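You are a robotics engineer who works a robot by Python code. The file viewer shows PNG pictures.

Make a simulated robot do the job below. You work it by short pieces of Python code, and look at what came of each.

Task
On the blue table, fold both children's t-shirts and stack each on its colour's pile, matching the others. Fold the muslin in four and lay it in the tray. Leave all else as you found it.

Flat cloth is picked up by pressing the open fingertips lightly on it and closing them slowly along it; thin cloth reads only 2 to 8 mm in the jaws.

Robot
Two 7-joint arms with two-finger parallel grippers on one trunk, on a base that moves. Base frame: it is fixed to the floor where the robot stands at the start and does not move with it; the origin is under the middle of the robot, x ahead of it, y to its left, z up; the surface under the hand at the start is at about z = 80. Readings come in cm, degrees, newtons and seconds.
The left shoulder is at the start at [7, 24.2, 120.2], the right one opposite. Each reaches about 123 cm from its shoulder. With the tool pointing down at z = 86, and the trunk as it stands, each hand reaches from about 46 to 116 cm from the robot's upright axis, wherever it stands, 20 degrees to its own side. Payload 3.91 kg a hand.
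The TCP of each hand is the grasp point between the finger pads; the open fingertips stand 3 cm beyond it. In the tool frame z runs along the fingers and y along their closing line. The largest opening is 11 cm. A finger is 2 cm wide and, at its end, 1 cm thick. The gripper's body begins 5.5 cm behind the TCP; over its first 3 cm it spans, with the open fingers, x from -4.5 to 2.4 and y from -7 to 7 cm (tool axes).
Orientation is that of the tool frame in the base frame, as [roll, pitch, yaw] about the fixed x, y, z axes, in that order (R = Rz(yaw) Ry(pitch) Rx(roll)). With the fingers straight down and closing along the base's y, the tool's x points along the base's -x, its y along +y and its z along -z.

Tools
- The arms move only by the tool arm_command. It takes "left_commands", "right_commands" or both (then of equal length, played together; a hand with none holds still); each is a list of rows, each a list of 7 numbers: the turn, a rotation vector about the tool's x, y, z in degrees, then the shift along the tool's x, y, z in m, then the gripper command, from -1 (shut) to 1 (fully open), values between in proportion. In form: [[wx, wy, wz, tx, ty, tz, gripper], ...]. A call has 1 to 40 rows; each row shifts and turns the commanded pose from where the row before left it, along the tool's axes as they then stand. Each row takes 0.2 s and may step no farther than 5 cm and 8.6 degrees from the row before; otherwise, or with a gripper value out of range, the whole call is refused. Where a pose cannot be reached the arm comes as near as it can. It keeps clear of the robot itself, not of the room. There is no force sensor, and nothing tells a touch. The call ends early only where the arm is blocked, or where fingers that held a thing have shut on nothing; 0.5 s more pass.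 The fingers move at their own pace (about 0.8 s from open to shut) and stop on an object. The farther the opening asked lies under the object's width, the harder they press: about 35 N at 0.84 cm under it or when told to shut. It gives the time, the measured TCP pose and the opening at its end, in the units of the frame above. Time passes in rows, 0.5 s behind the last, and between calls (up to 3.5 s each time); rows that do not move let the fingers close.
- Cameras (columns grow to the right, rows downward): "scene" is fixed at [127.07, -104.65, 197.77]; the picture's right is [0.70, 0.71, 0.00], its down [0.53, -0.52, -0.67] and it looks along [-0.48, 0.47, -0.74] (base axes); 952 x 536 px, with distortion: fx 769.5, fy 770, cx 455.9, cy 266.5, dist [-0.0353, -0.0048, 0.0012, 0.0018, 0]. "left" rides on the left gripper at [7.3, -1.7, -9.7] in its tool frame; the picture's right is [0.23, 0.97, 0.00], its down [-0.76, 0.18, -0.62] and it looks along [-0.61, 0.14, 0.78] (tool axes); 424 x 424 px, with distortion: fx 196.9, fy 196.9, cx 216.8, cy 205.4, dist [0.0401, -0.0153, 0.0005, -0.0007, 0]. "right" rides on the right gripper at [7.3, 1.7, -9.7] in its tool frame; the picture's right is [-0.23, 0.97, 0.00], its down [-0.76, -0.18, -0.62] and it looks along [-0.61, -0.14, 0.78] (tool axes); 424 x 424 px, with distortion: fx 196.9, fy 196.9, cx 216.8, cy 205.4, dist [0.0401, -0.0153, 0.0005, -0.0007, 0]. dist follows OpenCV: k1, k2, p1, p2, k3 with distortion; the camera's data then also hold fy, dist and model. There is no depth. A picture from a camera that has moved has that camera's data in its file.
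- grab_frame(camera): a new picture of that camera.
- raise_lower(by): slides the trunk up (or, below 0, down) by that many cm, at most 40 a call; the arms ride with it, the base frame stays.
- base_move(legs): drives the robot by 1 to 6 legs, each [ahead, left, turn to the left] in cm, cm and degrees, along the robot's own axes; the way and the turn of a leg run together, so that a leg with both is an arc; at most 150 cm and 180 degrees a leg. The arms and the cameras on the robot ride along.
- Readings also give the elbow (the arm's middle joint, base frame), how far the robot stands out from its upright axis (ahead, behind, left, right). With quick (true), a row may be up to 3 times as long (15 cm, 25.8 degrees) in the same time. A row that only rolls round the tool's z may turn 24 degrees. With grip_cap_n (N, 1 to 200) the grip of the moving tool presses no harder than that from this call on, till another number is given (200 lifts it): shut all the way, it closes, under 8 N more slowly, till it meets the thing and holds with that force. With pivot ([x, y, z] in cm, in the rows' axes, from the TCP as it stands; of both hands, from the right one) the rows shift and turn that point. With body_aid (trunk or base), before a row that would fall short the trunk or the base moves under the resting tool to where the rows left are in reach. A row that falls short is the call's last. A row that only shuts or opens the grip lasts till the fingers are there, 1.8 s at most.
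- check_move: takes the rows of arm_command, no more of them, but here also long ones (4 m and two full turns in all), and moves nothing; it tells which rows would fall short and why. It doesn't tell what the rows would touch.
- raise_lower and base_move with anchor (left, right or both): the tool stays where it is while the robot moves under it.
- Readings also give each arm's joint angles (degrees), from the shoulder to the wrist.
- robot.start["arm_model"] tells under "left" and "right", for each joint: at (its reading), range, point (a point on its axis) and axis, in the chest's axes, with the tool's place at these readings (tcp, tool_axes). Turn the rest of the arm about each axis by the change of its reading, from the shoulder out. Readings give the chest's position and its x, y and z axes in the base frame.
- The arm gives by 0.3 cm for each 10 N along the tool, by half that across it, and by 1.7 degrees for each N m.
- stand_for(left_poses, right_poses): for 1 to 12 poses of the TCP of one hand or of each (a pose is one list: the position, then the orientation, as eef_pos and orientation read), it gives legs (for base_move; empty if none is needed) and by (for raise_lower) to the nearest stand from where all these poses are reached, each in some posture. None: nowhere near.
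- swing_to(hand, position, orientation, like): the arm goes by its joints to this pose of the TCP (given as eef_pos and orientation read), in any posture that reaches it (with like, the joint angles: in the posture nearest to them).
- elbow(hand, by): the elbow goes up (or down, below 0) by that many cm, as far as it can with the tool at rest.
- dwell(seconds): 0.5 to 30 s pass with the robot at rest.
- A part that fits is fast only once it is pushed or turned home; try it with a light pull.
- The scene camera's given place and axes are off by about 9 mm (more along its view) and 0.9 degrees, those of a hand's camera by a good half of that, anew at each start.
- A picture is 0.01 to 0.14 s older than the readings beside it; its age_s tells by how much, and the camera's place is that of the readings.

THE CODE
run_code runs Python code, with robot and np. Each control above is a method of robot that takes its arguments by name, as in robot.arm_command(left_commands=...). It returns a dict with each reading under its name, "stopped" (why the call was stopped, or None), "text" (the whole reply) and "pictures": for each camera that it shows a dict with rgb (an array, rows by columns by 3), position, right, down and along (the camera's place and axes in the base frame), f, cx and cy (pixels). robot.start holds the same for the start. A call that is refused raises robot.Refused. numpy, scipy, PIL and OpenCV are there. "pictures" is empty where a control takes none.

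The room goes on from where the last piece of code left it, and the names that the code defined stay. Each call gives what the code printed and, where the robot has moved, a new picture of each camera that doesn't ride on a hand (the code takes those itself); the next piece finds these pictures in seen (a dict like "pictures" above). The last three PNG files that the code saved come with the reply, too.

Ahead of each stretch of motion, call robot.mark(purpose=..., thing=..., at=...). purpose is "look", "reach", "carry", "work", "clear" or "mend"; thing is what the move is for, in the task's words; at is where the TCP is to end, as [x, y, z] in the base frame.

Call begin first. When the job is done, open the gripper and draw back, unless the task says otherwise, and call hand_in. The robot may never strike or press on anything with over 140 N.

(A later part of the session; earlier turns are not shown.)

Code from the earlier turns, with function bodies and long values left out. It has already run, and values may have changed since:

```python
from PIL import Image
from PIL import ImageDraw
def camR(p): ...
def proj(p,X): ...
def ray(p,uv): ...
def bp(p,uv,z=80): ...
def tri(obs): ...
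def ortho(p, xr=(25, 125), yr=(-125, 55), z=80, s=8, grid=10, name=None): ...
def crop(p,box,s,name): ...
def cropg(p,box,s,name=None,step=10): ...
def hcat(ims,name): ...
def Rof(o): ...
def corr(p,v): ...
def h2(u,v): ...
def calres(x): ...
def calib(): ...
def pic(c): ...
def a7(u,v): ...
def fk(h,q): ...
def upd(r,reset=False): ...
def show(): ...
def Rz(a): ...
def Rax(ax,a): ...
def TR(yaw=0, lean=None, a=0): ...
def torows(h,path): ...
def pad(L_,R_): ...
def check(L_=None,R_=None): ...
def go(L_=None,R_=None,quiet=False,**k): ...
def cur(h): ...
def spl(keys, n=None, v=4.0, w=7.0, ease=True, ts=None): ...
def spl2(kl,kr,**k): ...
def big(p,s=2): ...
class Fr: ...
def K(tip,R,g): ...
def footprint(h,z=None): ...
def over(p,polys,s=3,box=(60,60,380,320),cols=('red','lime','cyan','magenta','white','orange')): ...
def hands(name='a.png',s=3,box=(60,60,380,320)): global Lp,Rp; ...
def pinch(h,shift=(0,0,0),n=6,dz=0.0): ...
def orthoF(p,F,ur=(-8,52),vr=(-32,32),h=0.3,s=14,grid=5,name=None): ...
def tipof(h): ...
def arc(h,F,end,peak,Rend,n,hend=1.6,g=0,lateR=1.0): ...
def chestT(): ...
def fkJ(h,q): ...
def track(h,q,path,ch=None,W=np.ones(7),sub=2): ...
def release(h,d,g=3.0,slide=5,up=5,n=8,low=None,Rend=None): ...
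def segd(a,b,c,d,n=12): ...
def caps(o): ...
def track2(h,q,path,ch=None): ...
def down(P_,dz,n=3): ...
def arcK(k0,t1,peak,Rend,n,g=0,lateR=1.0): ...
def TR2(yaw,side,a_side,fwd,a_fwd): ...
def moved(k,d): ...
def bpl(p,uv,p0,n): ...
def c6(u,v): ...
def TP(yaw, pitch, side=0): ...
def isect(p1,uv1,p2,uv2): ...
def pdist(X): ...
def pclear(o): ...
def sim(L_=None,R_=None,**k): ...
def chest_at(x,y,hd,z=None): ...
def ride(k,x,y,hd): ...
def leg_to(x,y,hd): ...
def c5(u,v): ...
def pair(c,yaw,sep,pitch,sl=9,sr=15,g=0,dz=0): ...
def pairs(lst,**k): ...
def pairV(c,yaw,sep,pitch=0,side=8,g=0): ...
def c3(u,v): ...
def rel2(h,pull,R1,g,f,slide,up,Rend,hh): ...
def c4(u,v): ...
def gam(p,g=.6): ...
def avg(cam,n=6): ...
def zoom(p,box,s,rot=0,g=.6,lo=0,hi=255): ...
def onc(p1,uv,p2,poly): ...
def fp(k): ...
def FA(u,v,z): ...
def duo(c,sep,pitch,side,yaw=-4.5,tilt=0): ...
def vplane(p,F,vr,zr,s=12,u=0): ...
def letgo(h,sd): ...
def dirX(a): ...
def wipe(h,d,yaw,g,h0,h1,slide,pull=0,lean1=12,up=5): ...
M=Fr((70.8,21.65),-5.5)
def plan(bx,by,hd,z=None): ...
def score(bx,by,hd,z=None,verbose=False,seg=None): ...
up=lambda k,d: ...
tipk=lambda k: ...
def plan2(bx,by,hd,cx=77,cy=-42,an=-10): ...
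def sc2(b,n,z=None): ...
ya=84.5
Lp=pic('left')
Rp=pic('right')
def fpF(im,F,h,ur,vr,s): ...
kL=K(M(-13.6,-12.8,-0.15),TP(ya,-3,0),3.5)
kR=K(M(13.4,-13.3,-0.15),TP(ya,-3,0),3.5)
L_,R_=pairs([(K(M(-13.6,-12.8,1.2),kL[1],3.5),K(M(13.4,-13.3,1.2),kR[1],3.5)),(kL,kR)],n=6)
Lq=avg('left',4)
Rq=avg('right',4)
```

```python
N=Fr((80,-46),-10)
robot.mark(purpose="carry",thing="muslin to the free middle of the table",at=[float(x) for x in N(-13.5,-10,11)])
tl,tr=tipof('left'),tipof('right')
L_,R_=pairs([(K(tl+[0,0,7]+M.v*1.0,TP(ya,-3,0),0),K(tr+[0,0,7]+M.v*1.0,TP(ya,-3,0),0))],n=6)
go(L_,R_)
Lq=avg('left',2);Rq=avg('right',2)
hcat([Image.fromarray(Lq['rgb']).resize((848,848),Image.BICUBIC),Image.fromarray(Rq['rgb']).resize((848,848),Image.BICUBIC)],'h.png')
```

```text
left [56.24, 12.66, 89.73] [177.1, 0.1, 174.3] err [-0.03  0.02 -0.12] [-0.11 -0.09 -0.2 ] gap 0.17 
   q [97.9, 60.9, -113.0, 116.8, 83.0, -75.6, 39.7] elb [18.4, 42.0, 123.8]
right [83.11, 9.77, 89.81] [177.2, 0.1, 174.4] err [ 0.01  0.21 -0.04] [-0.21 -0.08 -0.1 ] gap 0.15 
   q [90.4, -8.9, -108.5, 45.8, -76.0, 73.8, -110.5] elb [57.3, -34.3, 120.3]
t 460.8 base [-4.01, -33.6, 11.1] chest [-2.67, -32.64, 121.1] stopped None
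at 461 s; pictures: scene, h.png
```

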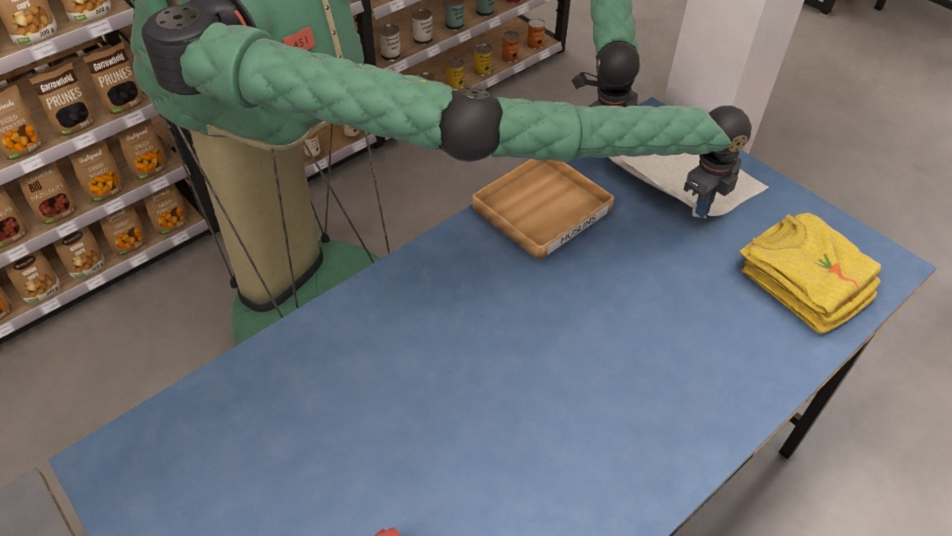

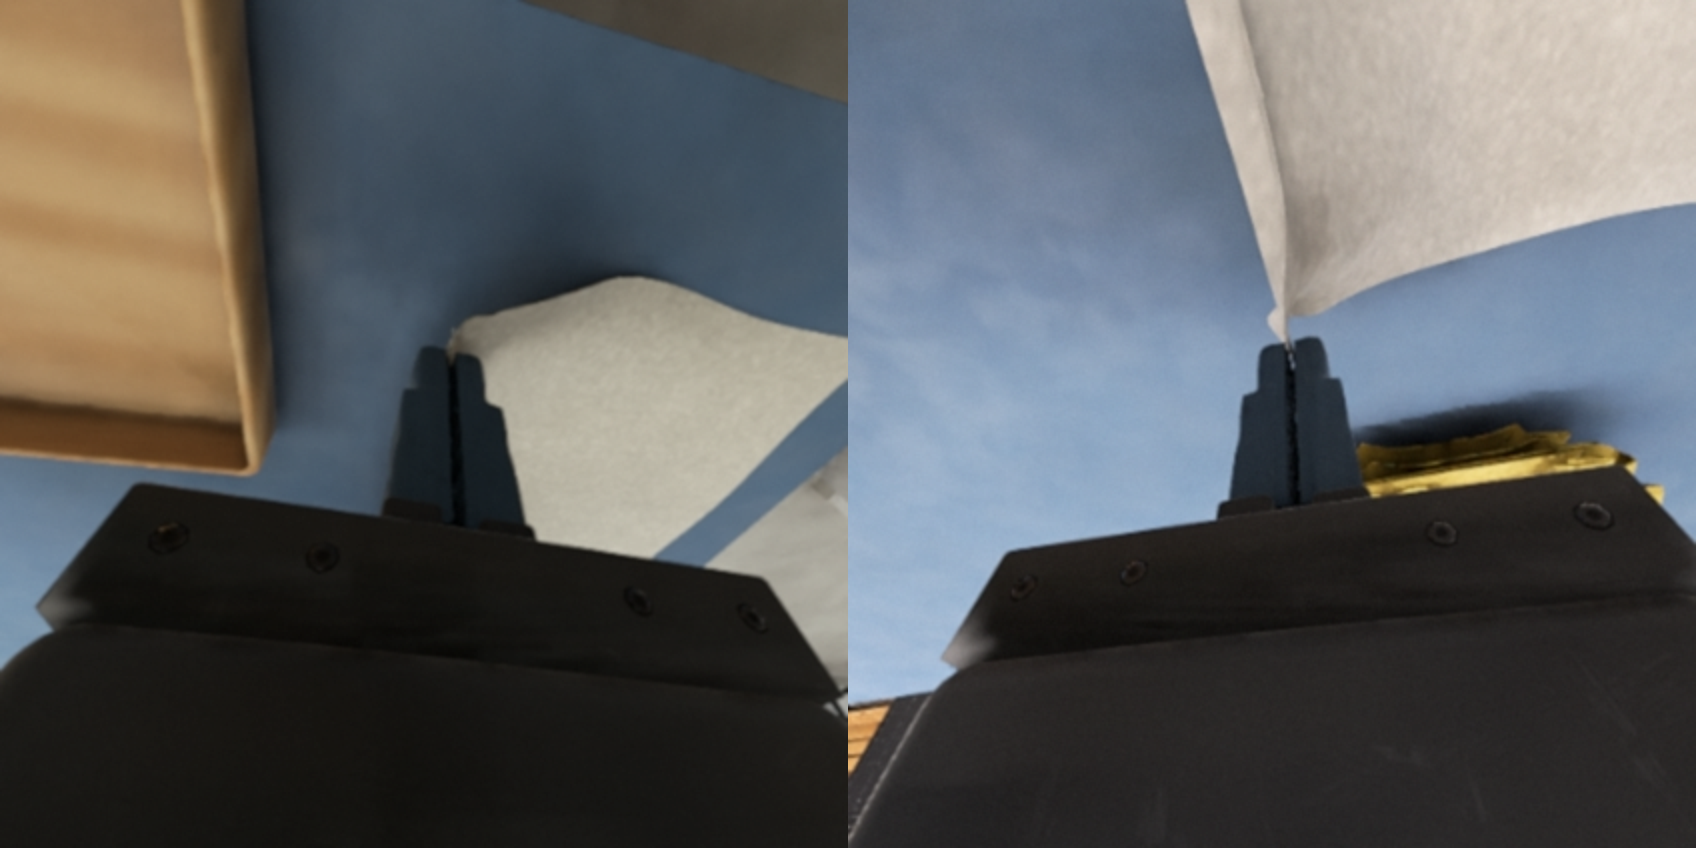

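```python
Lq=avg('left',5);Rq=avg('right',5)
def zg(p,box,s=9,g=0.6): return Image.fromarray((255*(p['rgb'][box[1]:box[3],box[0]:box[2]]/255.)**g).astype(np.uint8)).resize(((box[2]-box[0])*s,(box[3]-box[1])*s),Image.BICUBIC)
hcat([zg(Lq,(185,135,285,235)),zg(Rq,(170,125,270,225))],'z.png')
Sx=avg('scene',4); zg(Sx,(560,90,800,260),5,1).save('s.png')
r=robot.dwell(seconds=0.5) if False else None
```

```text
at 461 s; pictures: z.png, s.png
```

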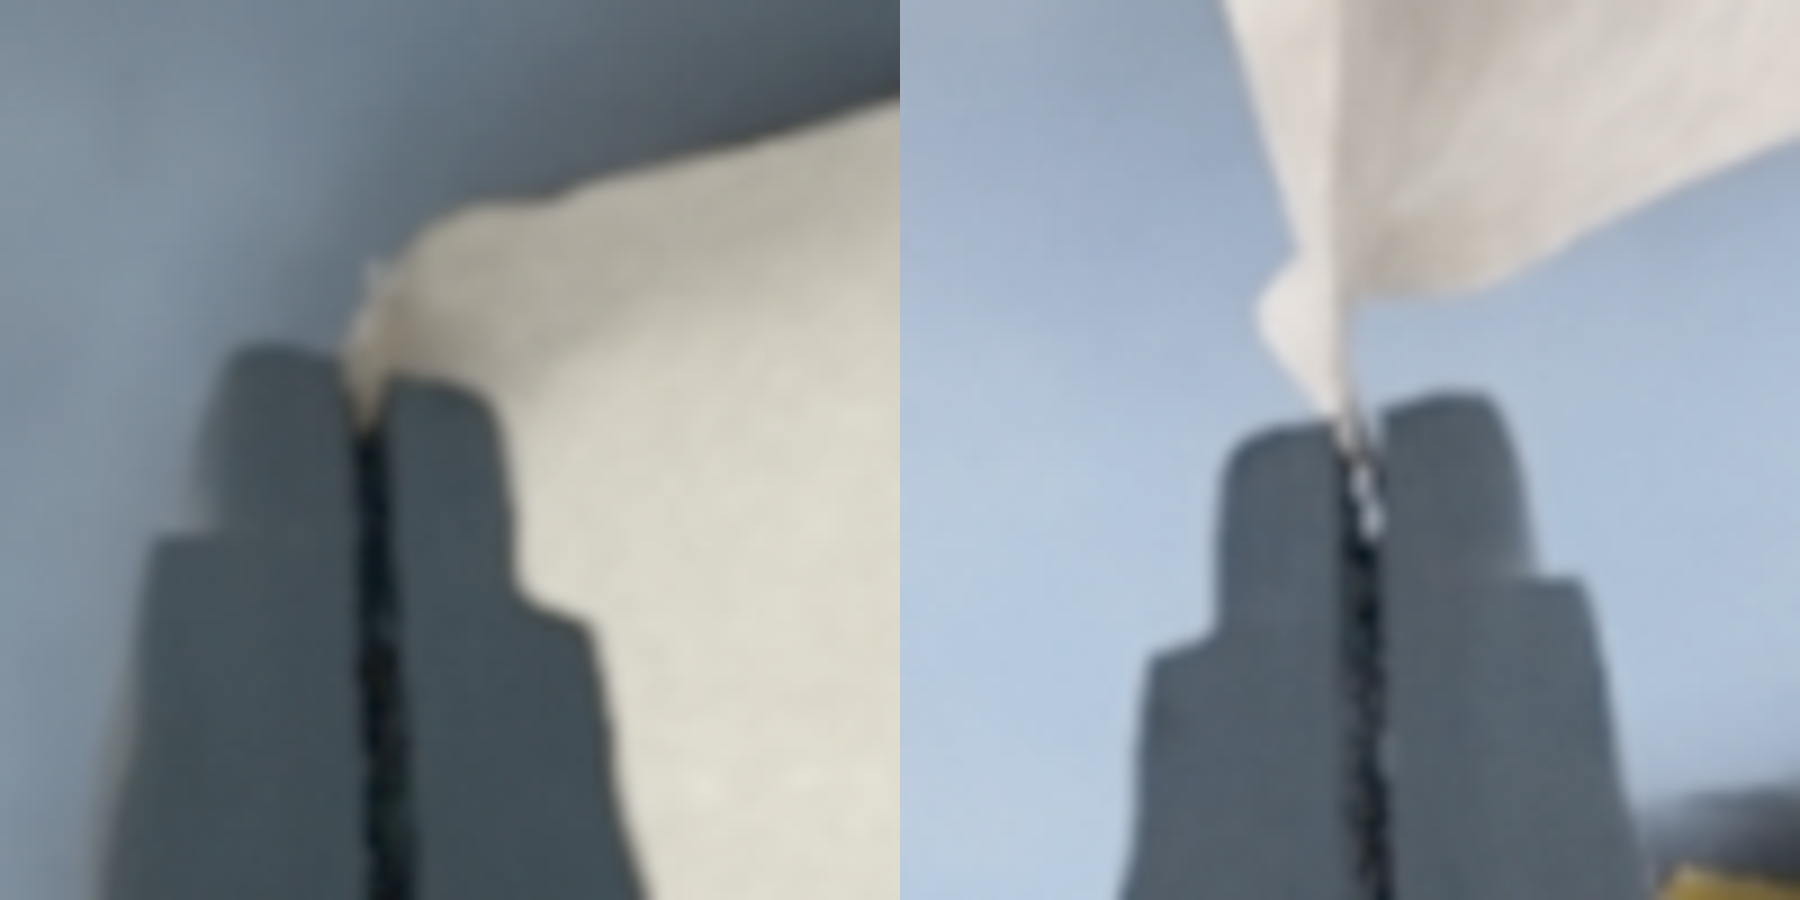

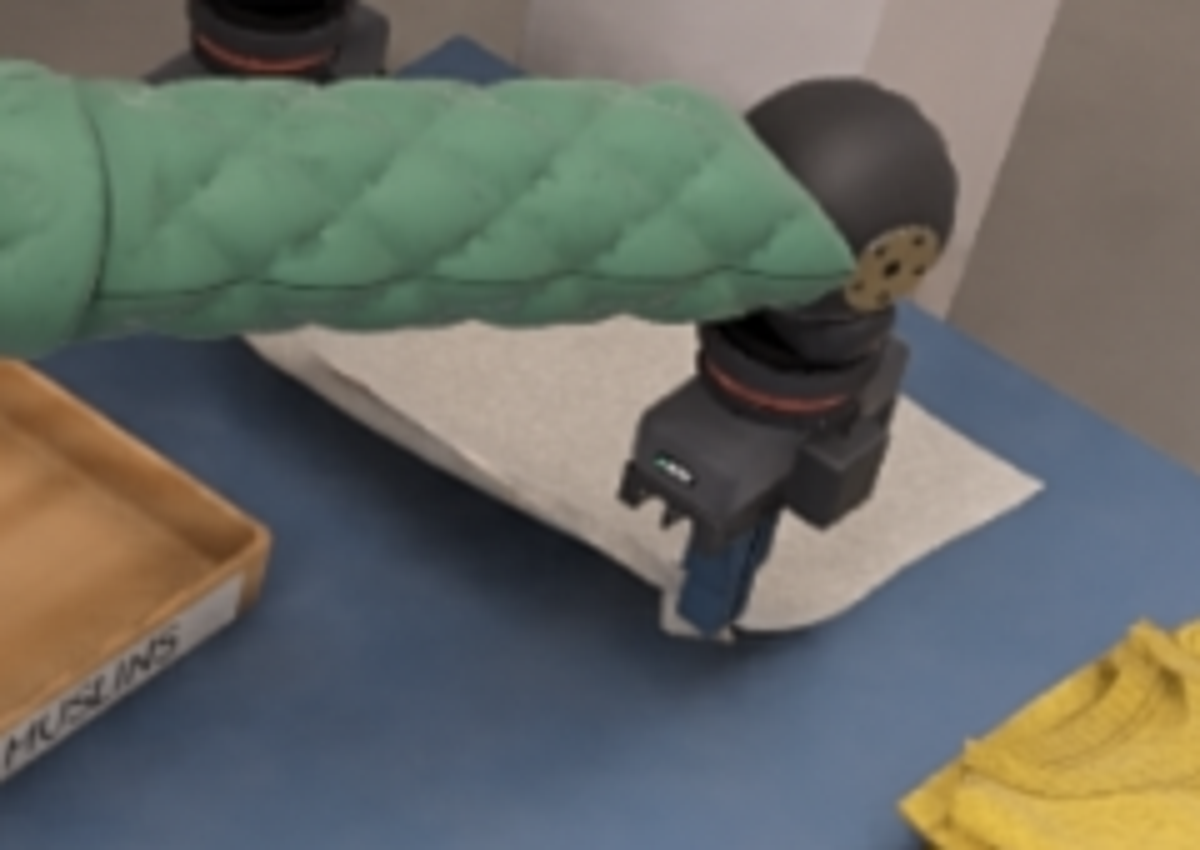

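```python
SM=26.5
L_,R_=pairs([pair(M(0,-11,20),84.5,SM,-3,0,0),pair(M(1,-13.5,36),84,SM,-3,0,0)],v=2.6)
print(len(L_)); sim(L_,R_)
go(L_,R_)
Lq=avg('left',2);Rq=avg('right',2)
hcat([Image.fromarray(Lq['rgb']).resize((848,848),Image.BICUBIC),Image.fromarray(Rq['rgb']).resize((848,848),Image.BICUBIC)],'h.png')
Sx=avg('scene',2); zg(Sx,(540,0,840,280),4,1).save('s.png')
```

```text
15
min clearance 9.9 (parts 2,4) at row 9
L elbow min z 123.2 at [ 19.42  42.61 123.2 ] end [ 19.43  40.94 133.95] miss 0.0 
   qmin [  98.   57. -113.  114.   84.  -95.   39.] qmax [ 116.   60. -102.  117.  104.  -76.   40.] qend [ 116.   57. -102.  114.  104.  -95.   39.]
R elbow min z 119.8 at [ 57.28 -33.09 119.76] end [ 56.8  -36.64 135.23] miss 0.0 
   qmin [  90.   -9. -108.   44.  -76.   74. -112.] qmax [ 106.   -5. -101.   48.  -69.   89. -111.] qend [ 106.   -5. -101.   47.  -69.   89. -112.]
pillar clearance 17.1 at row 0
left [57.23, 9.32, 118.89] [177.1, 0.1, 174.3] err [-0.08 -0.03 -0.11] [-0.11 -0.09  0.3 ] gap 0.17 
   q [115.6, 58.1, -101.2, 115.2, 103.7, -95.7, 39.4] elb [18.3, 40.41, 134.2]
right [83.64, 6.62, 118.98] [177.2, 0.2, 173.9] err [-0.02  0.04 -0.02] [-0.22 -0.18 -0.1 ] gap 0.15 
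   q [106.7, -4.8, -100.8, 48.7, -69.0, 88.9, -110.6] elb [56.7, -38.1, 135.9]
t 464.9 base [-4.01, -33.6, 11.1] chest [-2.7, -32.71, 121.09] stopped None
at 465 s; pictures: scene, h.png, s.png
```

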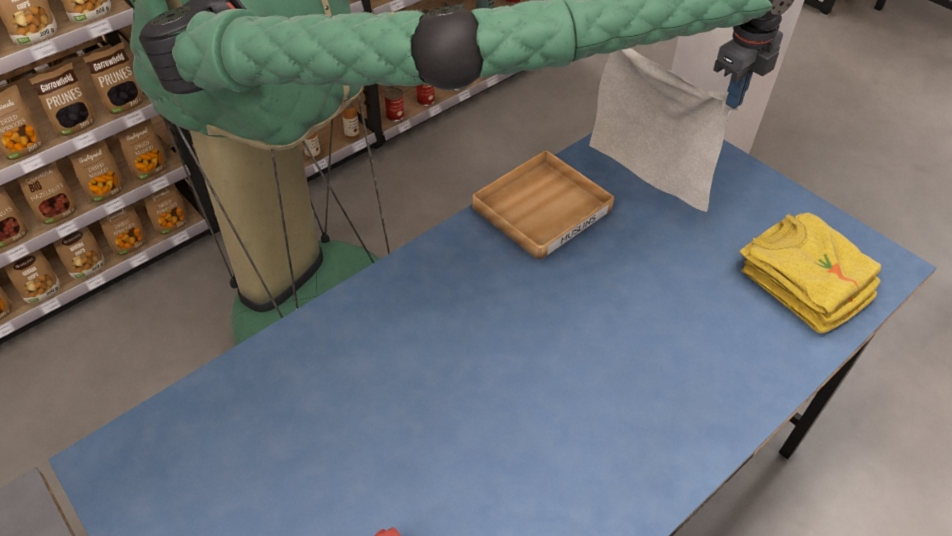

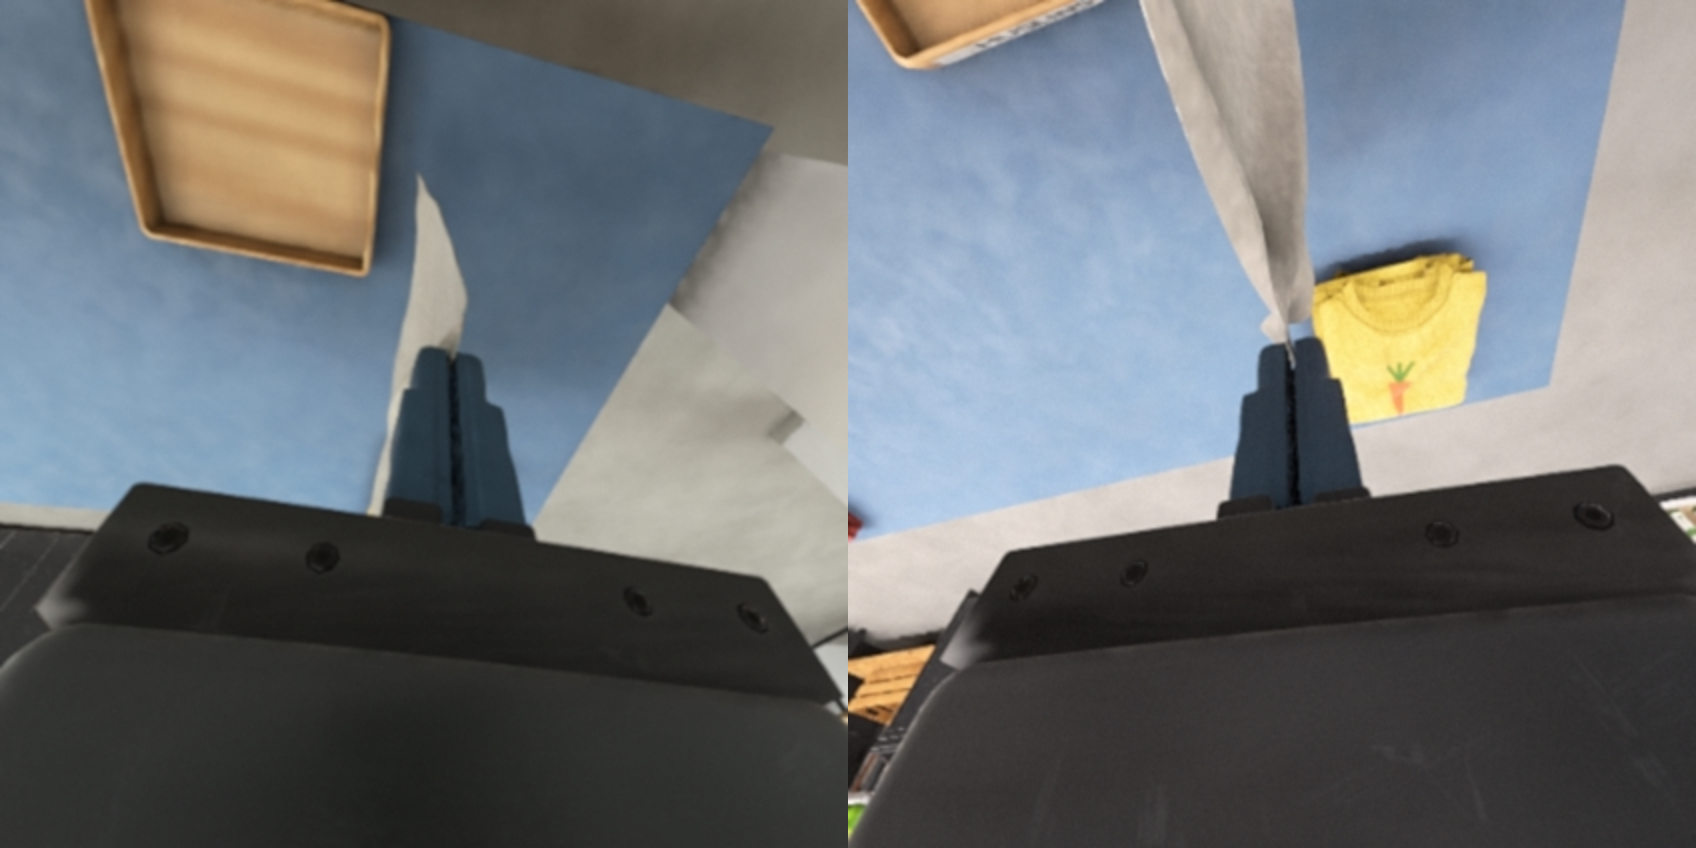

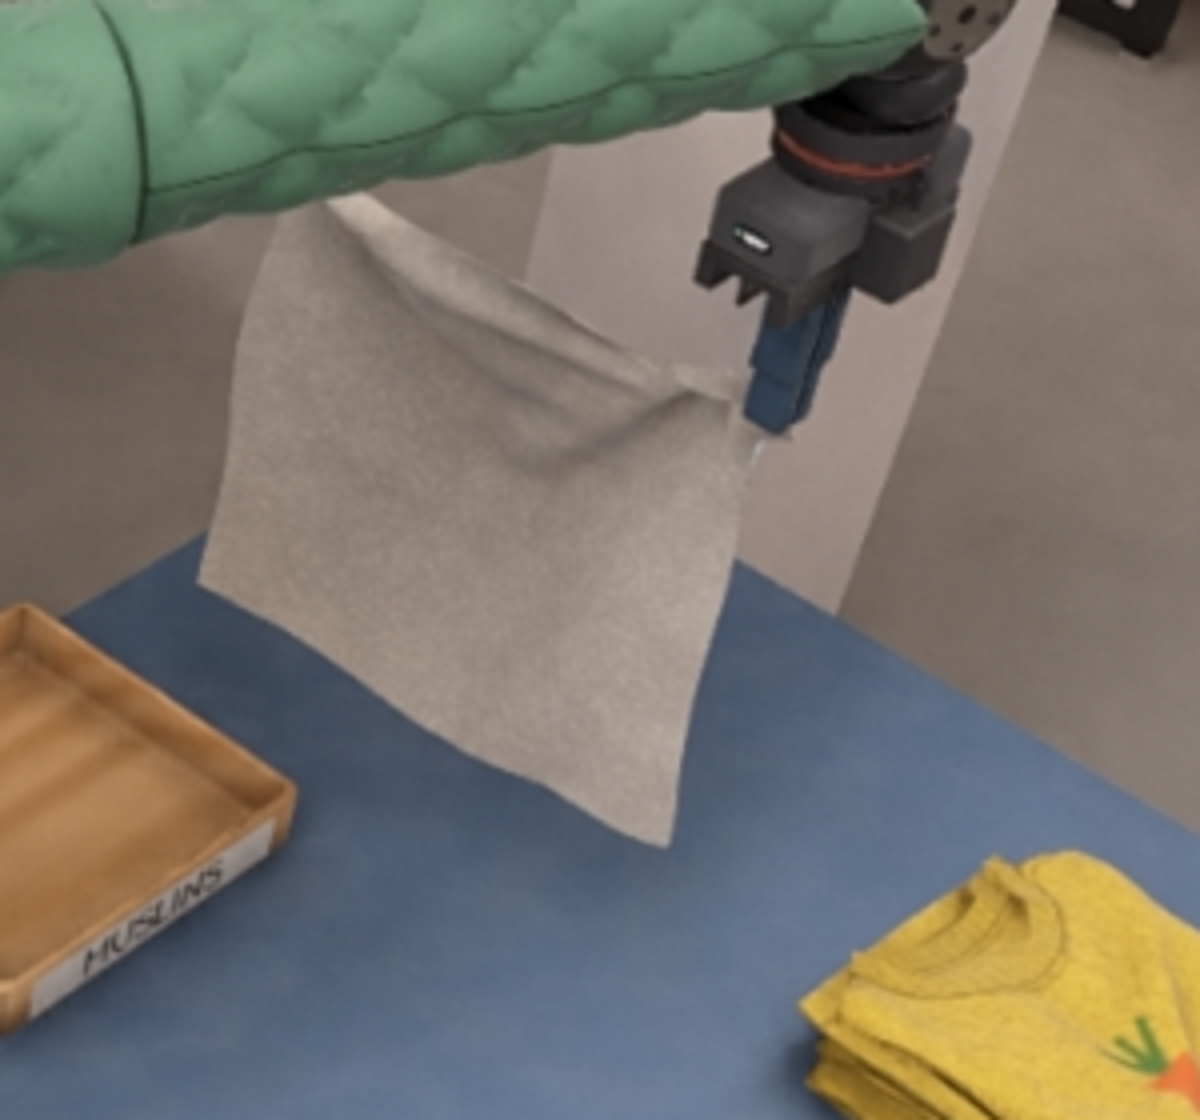

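```python
x,e=tri([(Sx,(540+198/4,581/4)),(Lq,(419/2,173/2))]); print(x,e)
SM=26.5
ks=[pair(N(-3,38,37),82,SM,-4,0,0),pair(N(0,22,34.5),80,SM,-6,0,0),pair(N(0,7,19.5),80,SM,-8,0,0),pair(N(0,-11,7.5),80,SM,-5,0,0)]
L_,R_=pairs(ks,v=2.9); print(len(L_)); sim(L_,R_); check(L_,R_)
print([np.round(tipk(k),0) for k in L_[::3]])
```

```text
[54.9   8.56 88.45] [np.float64(0.0973588031384287), np.float64(0.09735880313842808)]
35
min clearance 8.1 (parts 1,1) at row 34
L elbow min z 123.4 at [ 52.5   -9.94 123.4 ] end [ 52.5   -9.94 123.4 ] miss 0.0 
   qmin [  94.  -10. -107.   82.   95.  -96.   39.] qmax [ 115.   57. -100.  113.  105.  -78.   70.] qend [  94.  -10. -107.   82.   95.  -78.   70.]
R elbow min z 122.9 at [ 50.76 -87.83 122.95] end [ 50.76 -87.83 122.95] miss 0.0 
   qmin [  94.   -5. -110.   34.  -81.   70. -133.] qmax [ 106.   52. -101.   81.  -69.   92. -113.] qend [  94.   52. -110.   81.  -81.   70. -133.]
pillar clearance 16.2 at row 8
left 35 rows; max step 0.031 0.5
right 35 rows; max step 0.031 0.5
every row is in reach
[array([ 58.,   9., 116.]), array([ 61.,   7., 116.]), array([ 67.,   2., 117.]), array([ 70.,  -5., 117.]), array([ 71., -12., 117.]), array([ 71., -20., 115.]), array([ 70., -27., 111.]), array([ 69., -32., 104.]), array([ 68., -38.,  98.]), array([ 67., -45.,  93.]), array([ 66., -51.,  89.]), array([ 65., -54.,  88.])]
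at 465 s; pictures: scene
```

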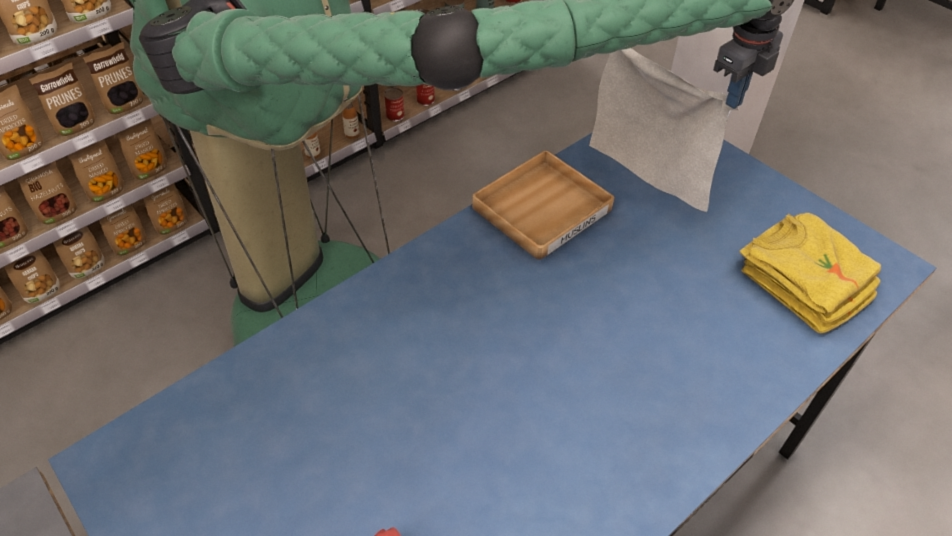

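```python
ks=[pair(N(-8,38,36),82,SM,-4,0,0),pair(N(-1.5,21,33),80,SM,-6,0,0),pair(N(0,7,19),80,SM,-8,0,0),pair(N(0,-11,7.5),80,SM,-5,0,0)]
L_,R_=pairs(ks,v=2.9); print(len(L_))
robot.mark(purpose="carry",thing="muslin to the free middle of the table",at=[float(x) for x in ks[-1][0][0]])
go(L_,R_)
Lq=avg('left',2);Rq=avg('right',2)
hcat([Image.fromarray(Lq['rgb']).resize((848,848),Image.BICUBIC),Image.fromarray(Rq['rgb']).resize((848,848),Image.BICUBIC)],'h.png')
Sx=avg('scene',3)
hcat([orthoF(p,N,(-22,22),(-20,22),0.2,15,grid=2) for p in(Sx,Lq,Rq)],'o.png')
```

```text
34
left [64.94, -54.78, 90.36] [175.2, 0.0, 170.1] err [-0.06  0.01 -0.13] [-0.2   0.03  0.1 ] gap 0.17 
   q [94.9, -8.2, -106.8, 85.7, 94.2, -77.3, 72.0] elb [52.5, -9.3, 124.4]
right [91.07, -59.29, 90.38] [174.9, -0.2, 170.1] err [-0.02  0.1  -0.11] [0.13 0.18 0.1 ] gap 0.15 
   q [96.1, 52.4, -110.8, 83.3, -81.2, 70.5, -130.6] elb [50.5, -89.1, 123.4]
t 473.2 base [-4.01, -33.6, 11.1] chest [-2.46, -33.84, 120.82] stopped None
at 473 s; pictures: scene, h.png, o.png
```

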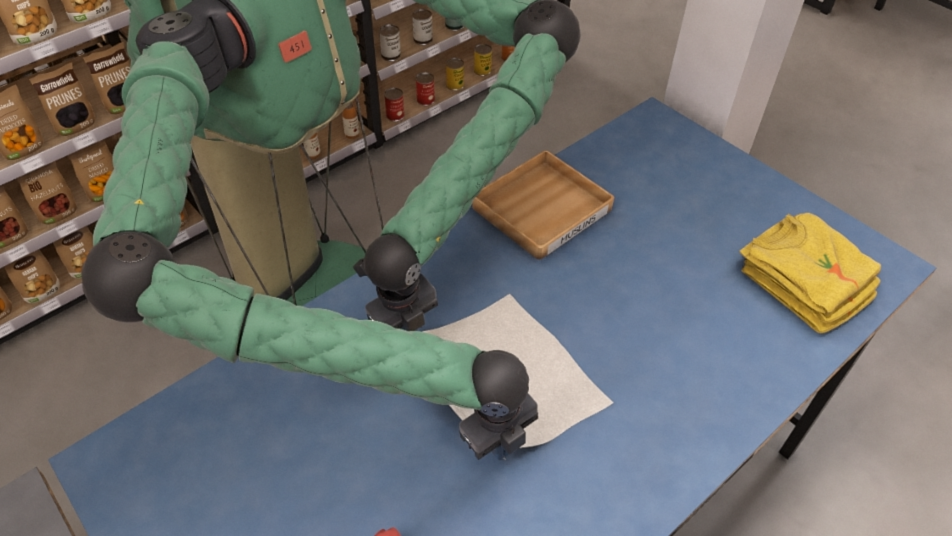

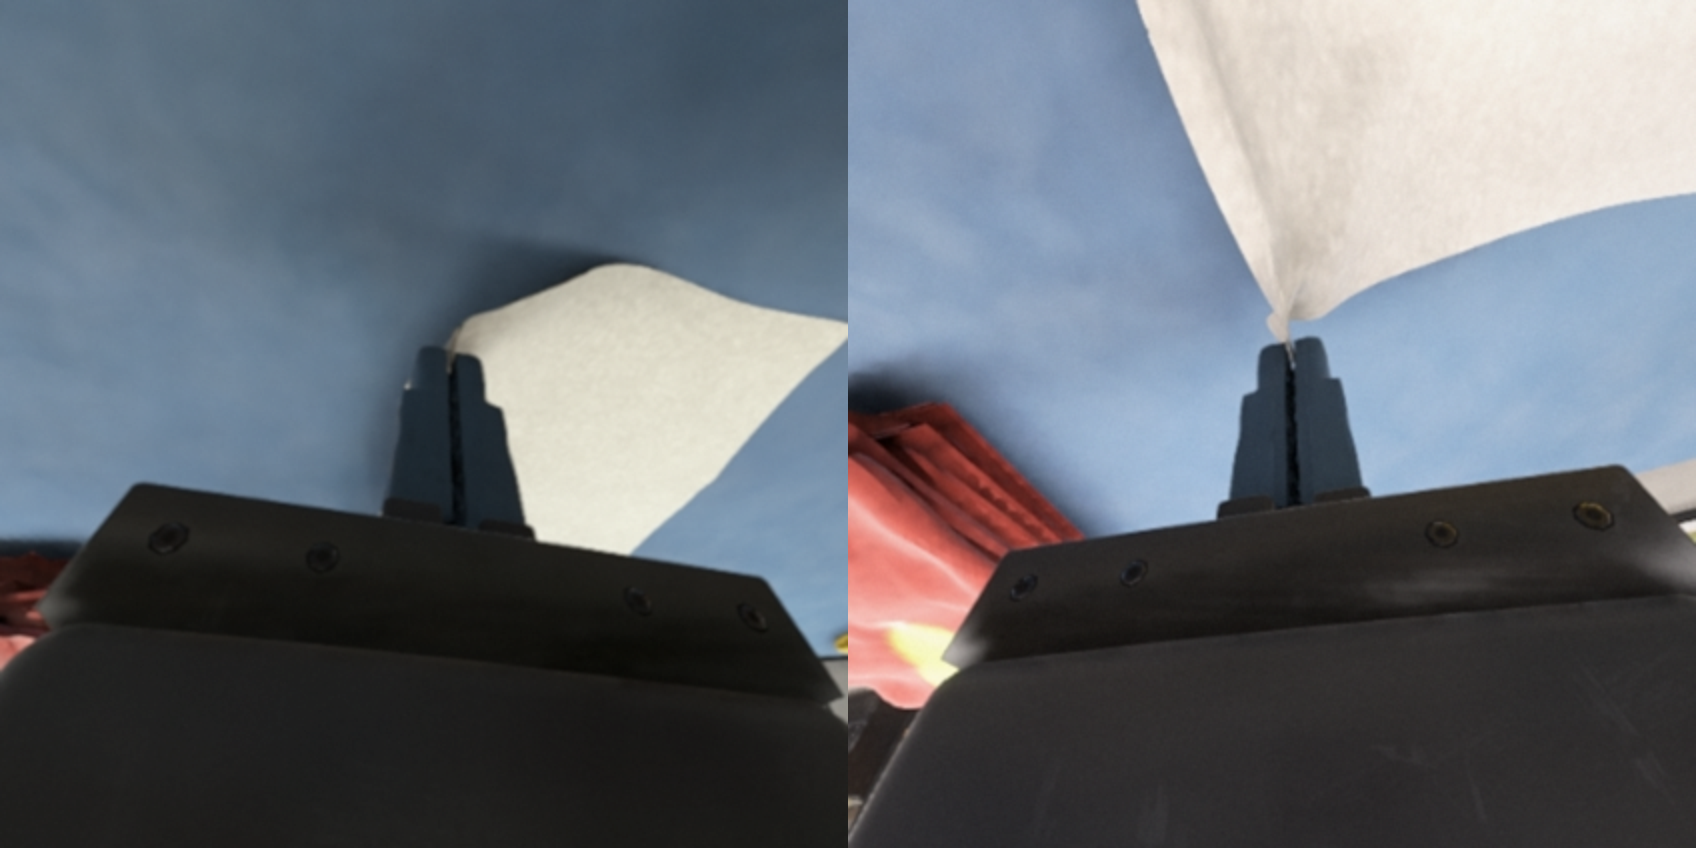

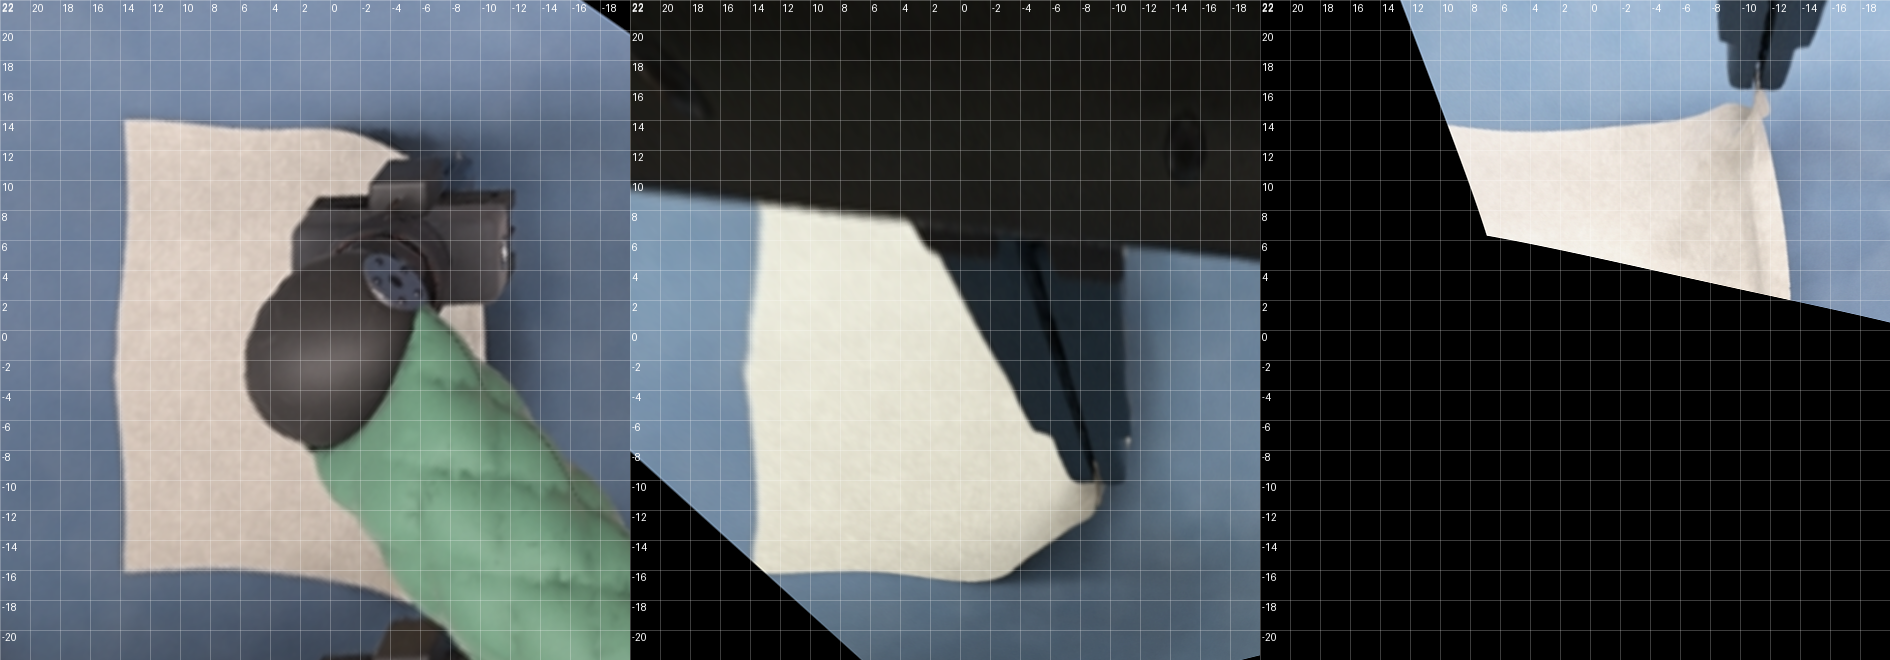

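```python
ks=[pair(N(-0.2,-7.5,9.6),80,26.6,2,0,0),pair(N(-0.5,0.5,10.3),80,26.8,15,0,0),pair(N(-0.6,7,7),80,27,27,0,0),pair(N(-0.6,10.3,3),80,27,33,0,0)]
L_,R_=pairs(ks,v=2.2,w=4); print(len(L_)); sim(L_,R_)
robot.mark(purpose="work",thing="fold the muslin in half",at=[float(x) for x in ks[-1][0][0]])
go(L_,R_)
Lq=avg('left',2);Rq=avg('right',2)
hcat([Image.fromarray(Lq['rgb']).resize((848,848),Image.BICUBIC),Image.fromarray(Rq['rgb']).resize((848,848),Image.BICUBIC)],'h.png')
Sx=avg('scene',3)
hcat([orthoF(p,N,(-22,22),(-10,22),0.6,19,grid=2) for p in(Sx,Lq,Rq)],'o.png')
```

```text
16
min clearance 8.5 (parts 1,1) at row 0
L elbow min z 110.6 at [ 43.61  19.94 110.56] end [ 43.61  19.94 110.56] miss 0.0 
   qmin [  79.   -8. -107.   84.   95.  -77.   43.] qmax [ 94.  25. -96.  98. 102. -56.  70.] qend [ 79.  25. -96.  96. 102. -56.  43.]
R elbow min z 120.5 at [ 62.1  -57.18 120.51] end [ 62.1  -57.18 120.51] miss 0.0 
   qmin [  92.   15. -121.   55.  -88.   71. -131.] qmax [  99.   51. -111.   81.  -81.   94. -120.] qend [  92.   15. -121.   55.  -88.   94. -121.]
pillar clearance 20.8 at row 15
left [68.12, -31.85, 85.34] [-147.3, 0.1, 170.1] err [-0.07 -0.05 -0.18] [ 0.28 -0.15  0.1 ] gap 0.17 
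   q [79.4, 25.0, -96.8, 97.8, 101.1, -55.0, 44.4] elb [43.4, 20.3, 111.4]
right [94.74, -36.42, 85.44] [-147.3, 0.1, 170.1] err [-0.04  0.07 -0.08] [ 0.28 -0.15  0.1 ] gap 0.15 
   q [92.7, 17.1, -120.7, 58.9, -88.3, 94.0, -118.8] elb [61.8, -58.5, 121.7]
t 477.6 base [-4.01, -33.6, 11.1] chest [-2.41, -33.23, 121.07] stopped None
at 478 s; pictures: scene, h.png, o.png
```

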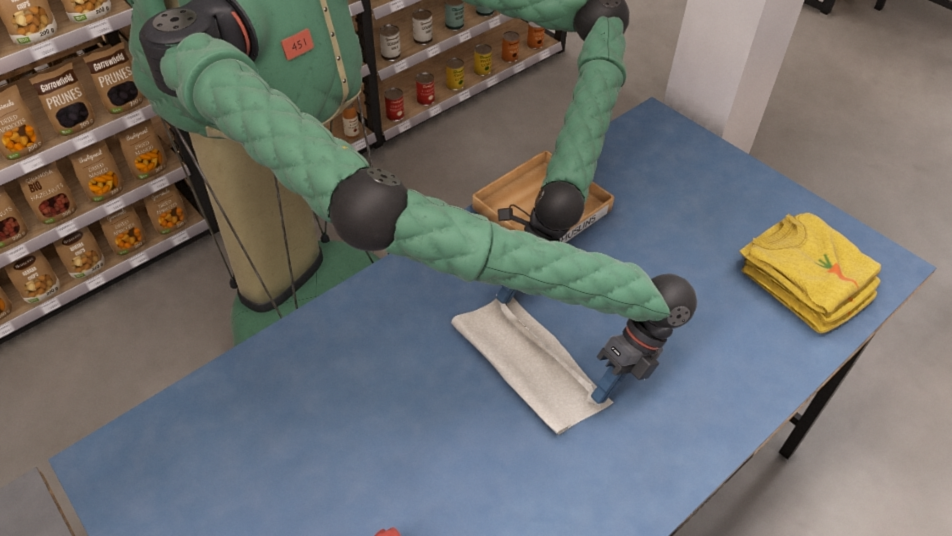

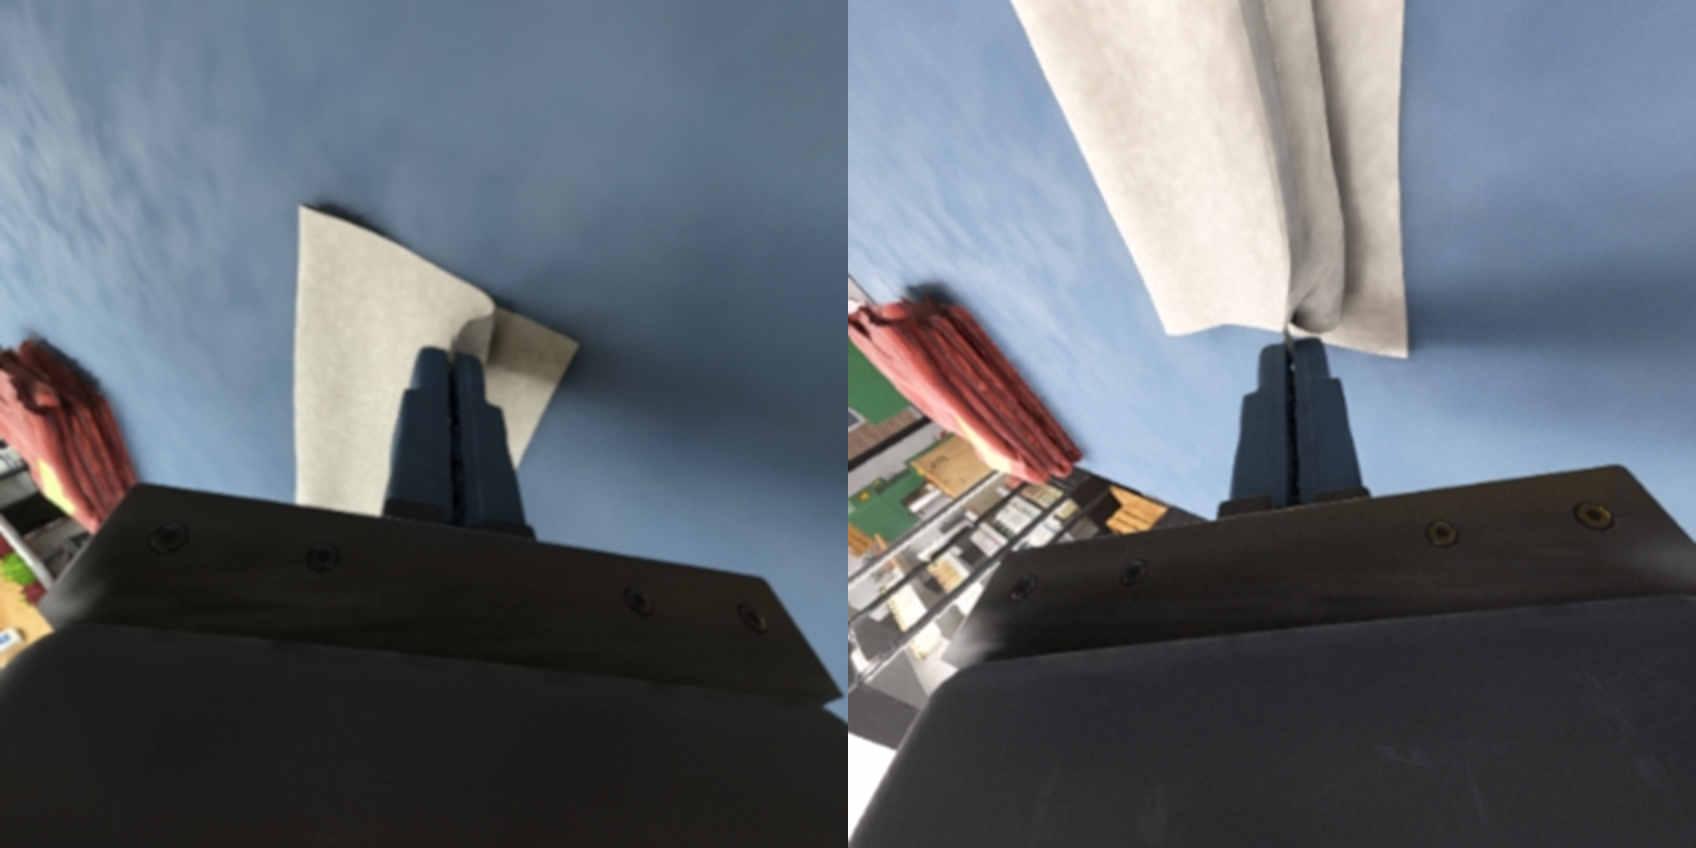

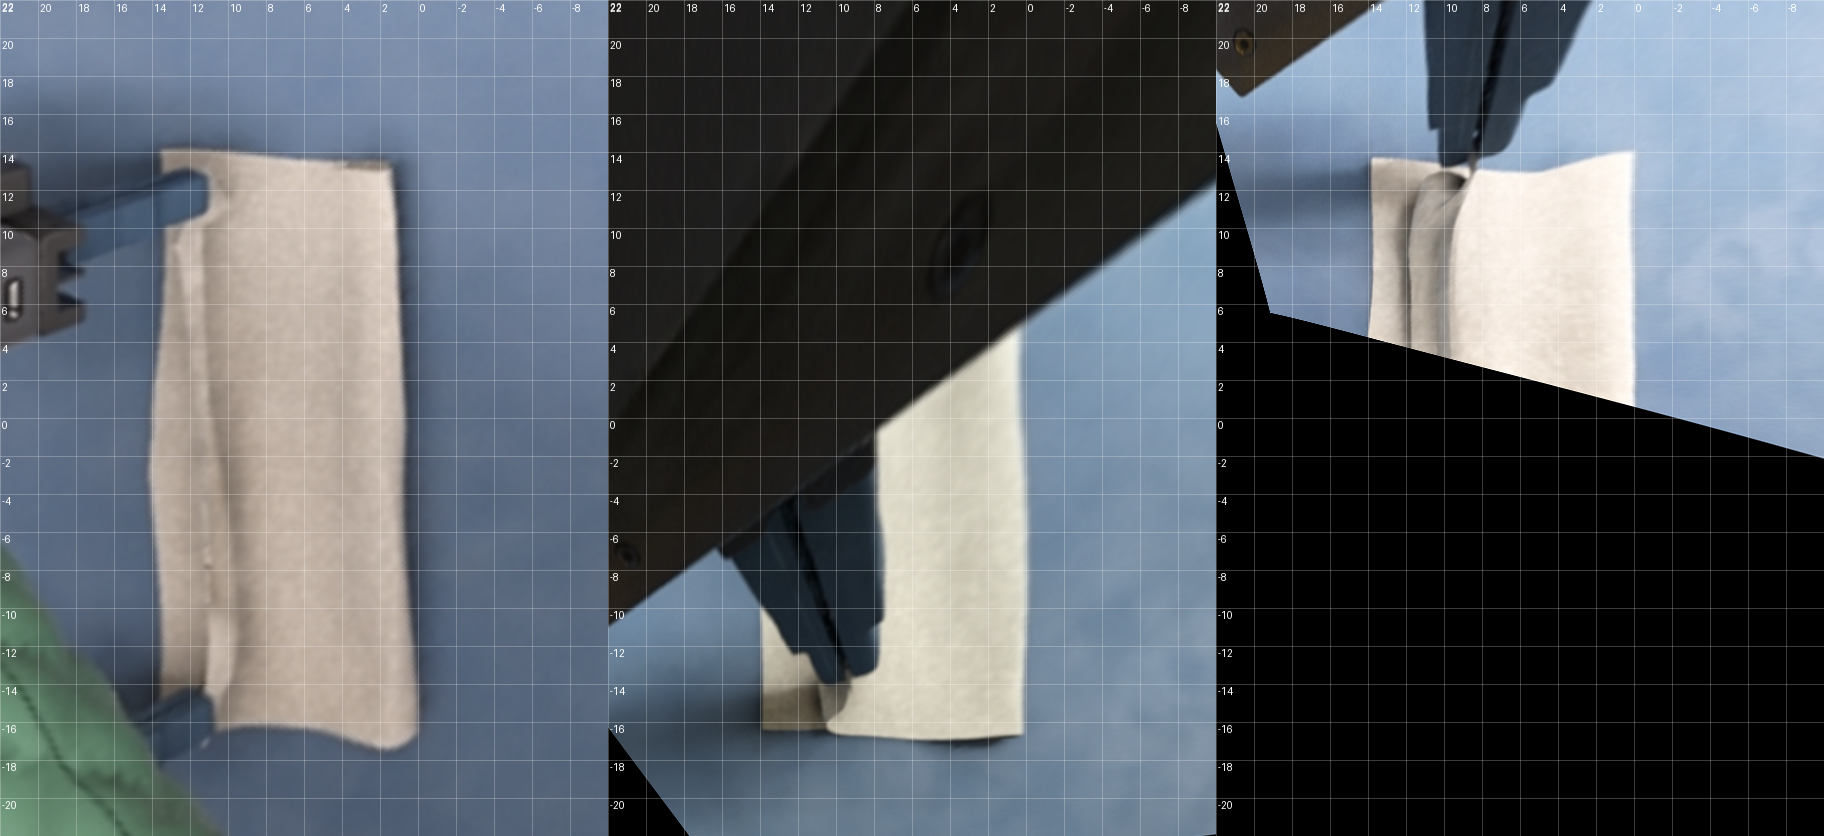

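```python
Sx=avg('scene',6);Lq=avg('left',5);Rq=avg('right',5)
hcat([zg(Sx,(535,365,625,445),10,1),zg(Sx,(440,275,530,355),10,1)],'s.png')
hcat([zg(Lq,(140,90,300,220),6,1),zg(Rq,(140,90,300,220),6,1)],'z.png')
for nm,p in(('L',Lq),('R',Rq),('S',Sx)): print(nm,N.inv(p['position']),p['position'][2]-80)
```

```text
L [-21.77  15.26] 14.3986849161372
R [ 5.15 18.4 ] 12.889042271113624
S [ 56.71 -49.71] 117.76099304924492
at 478 s; pictures: s.png, z.png
```

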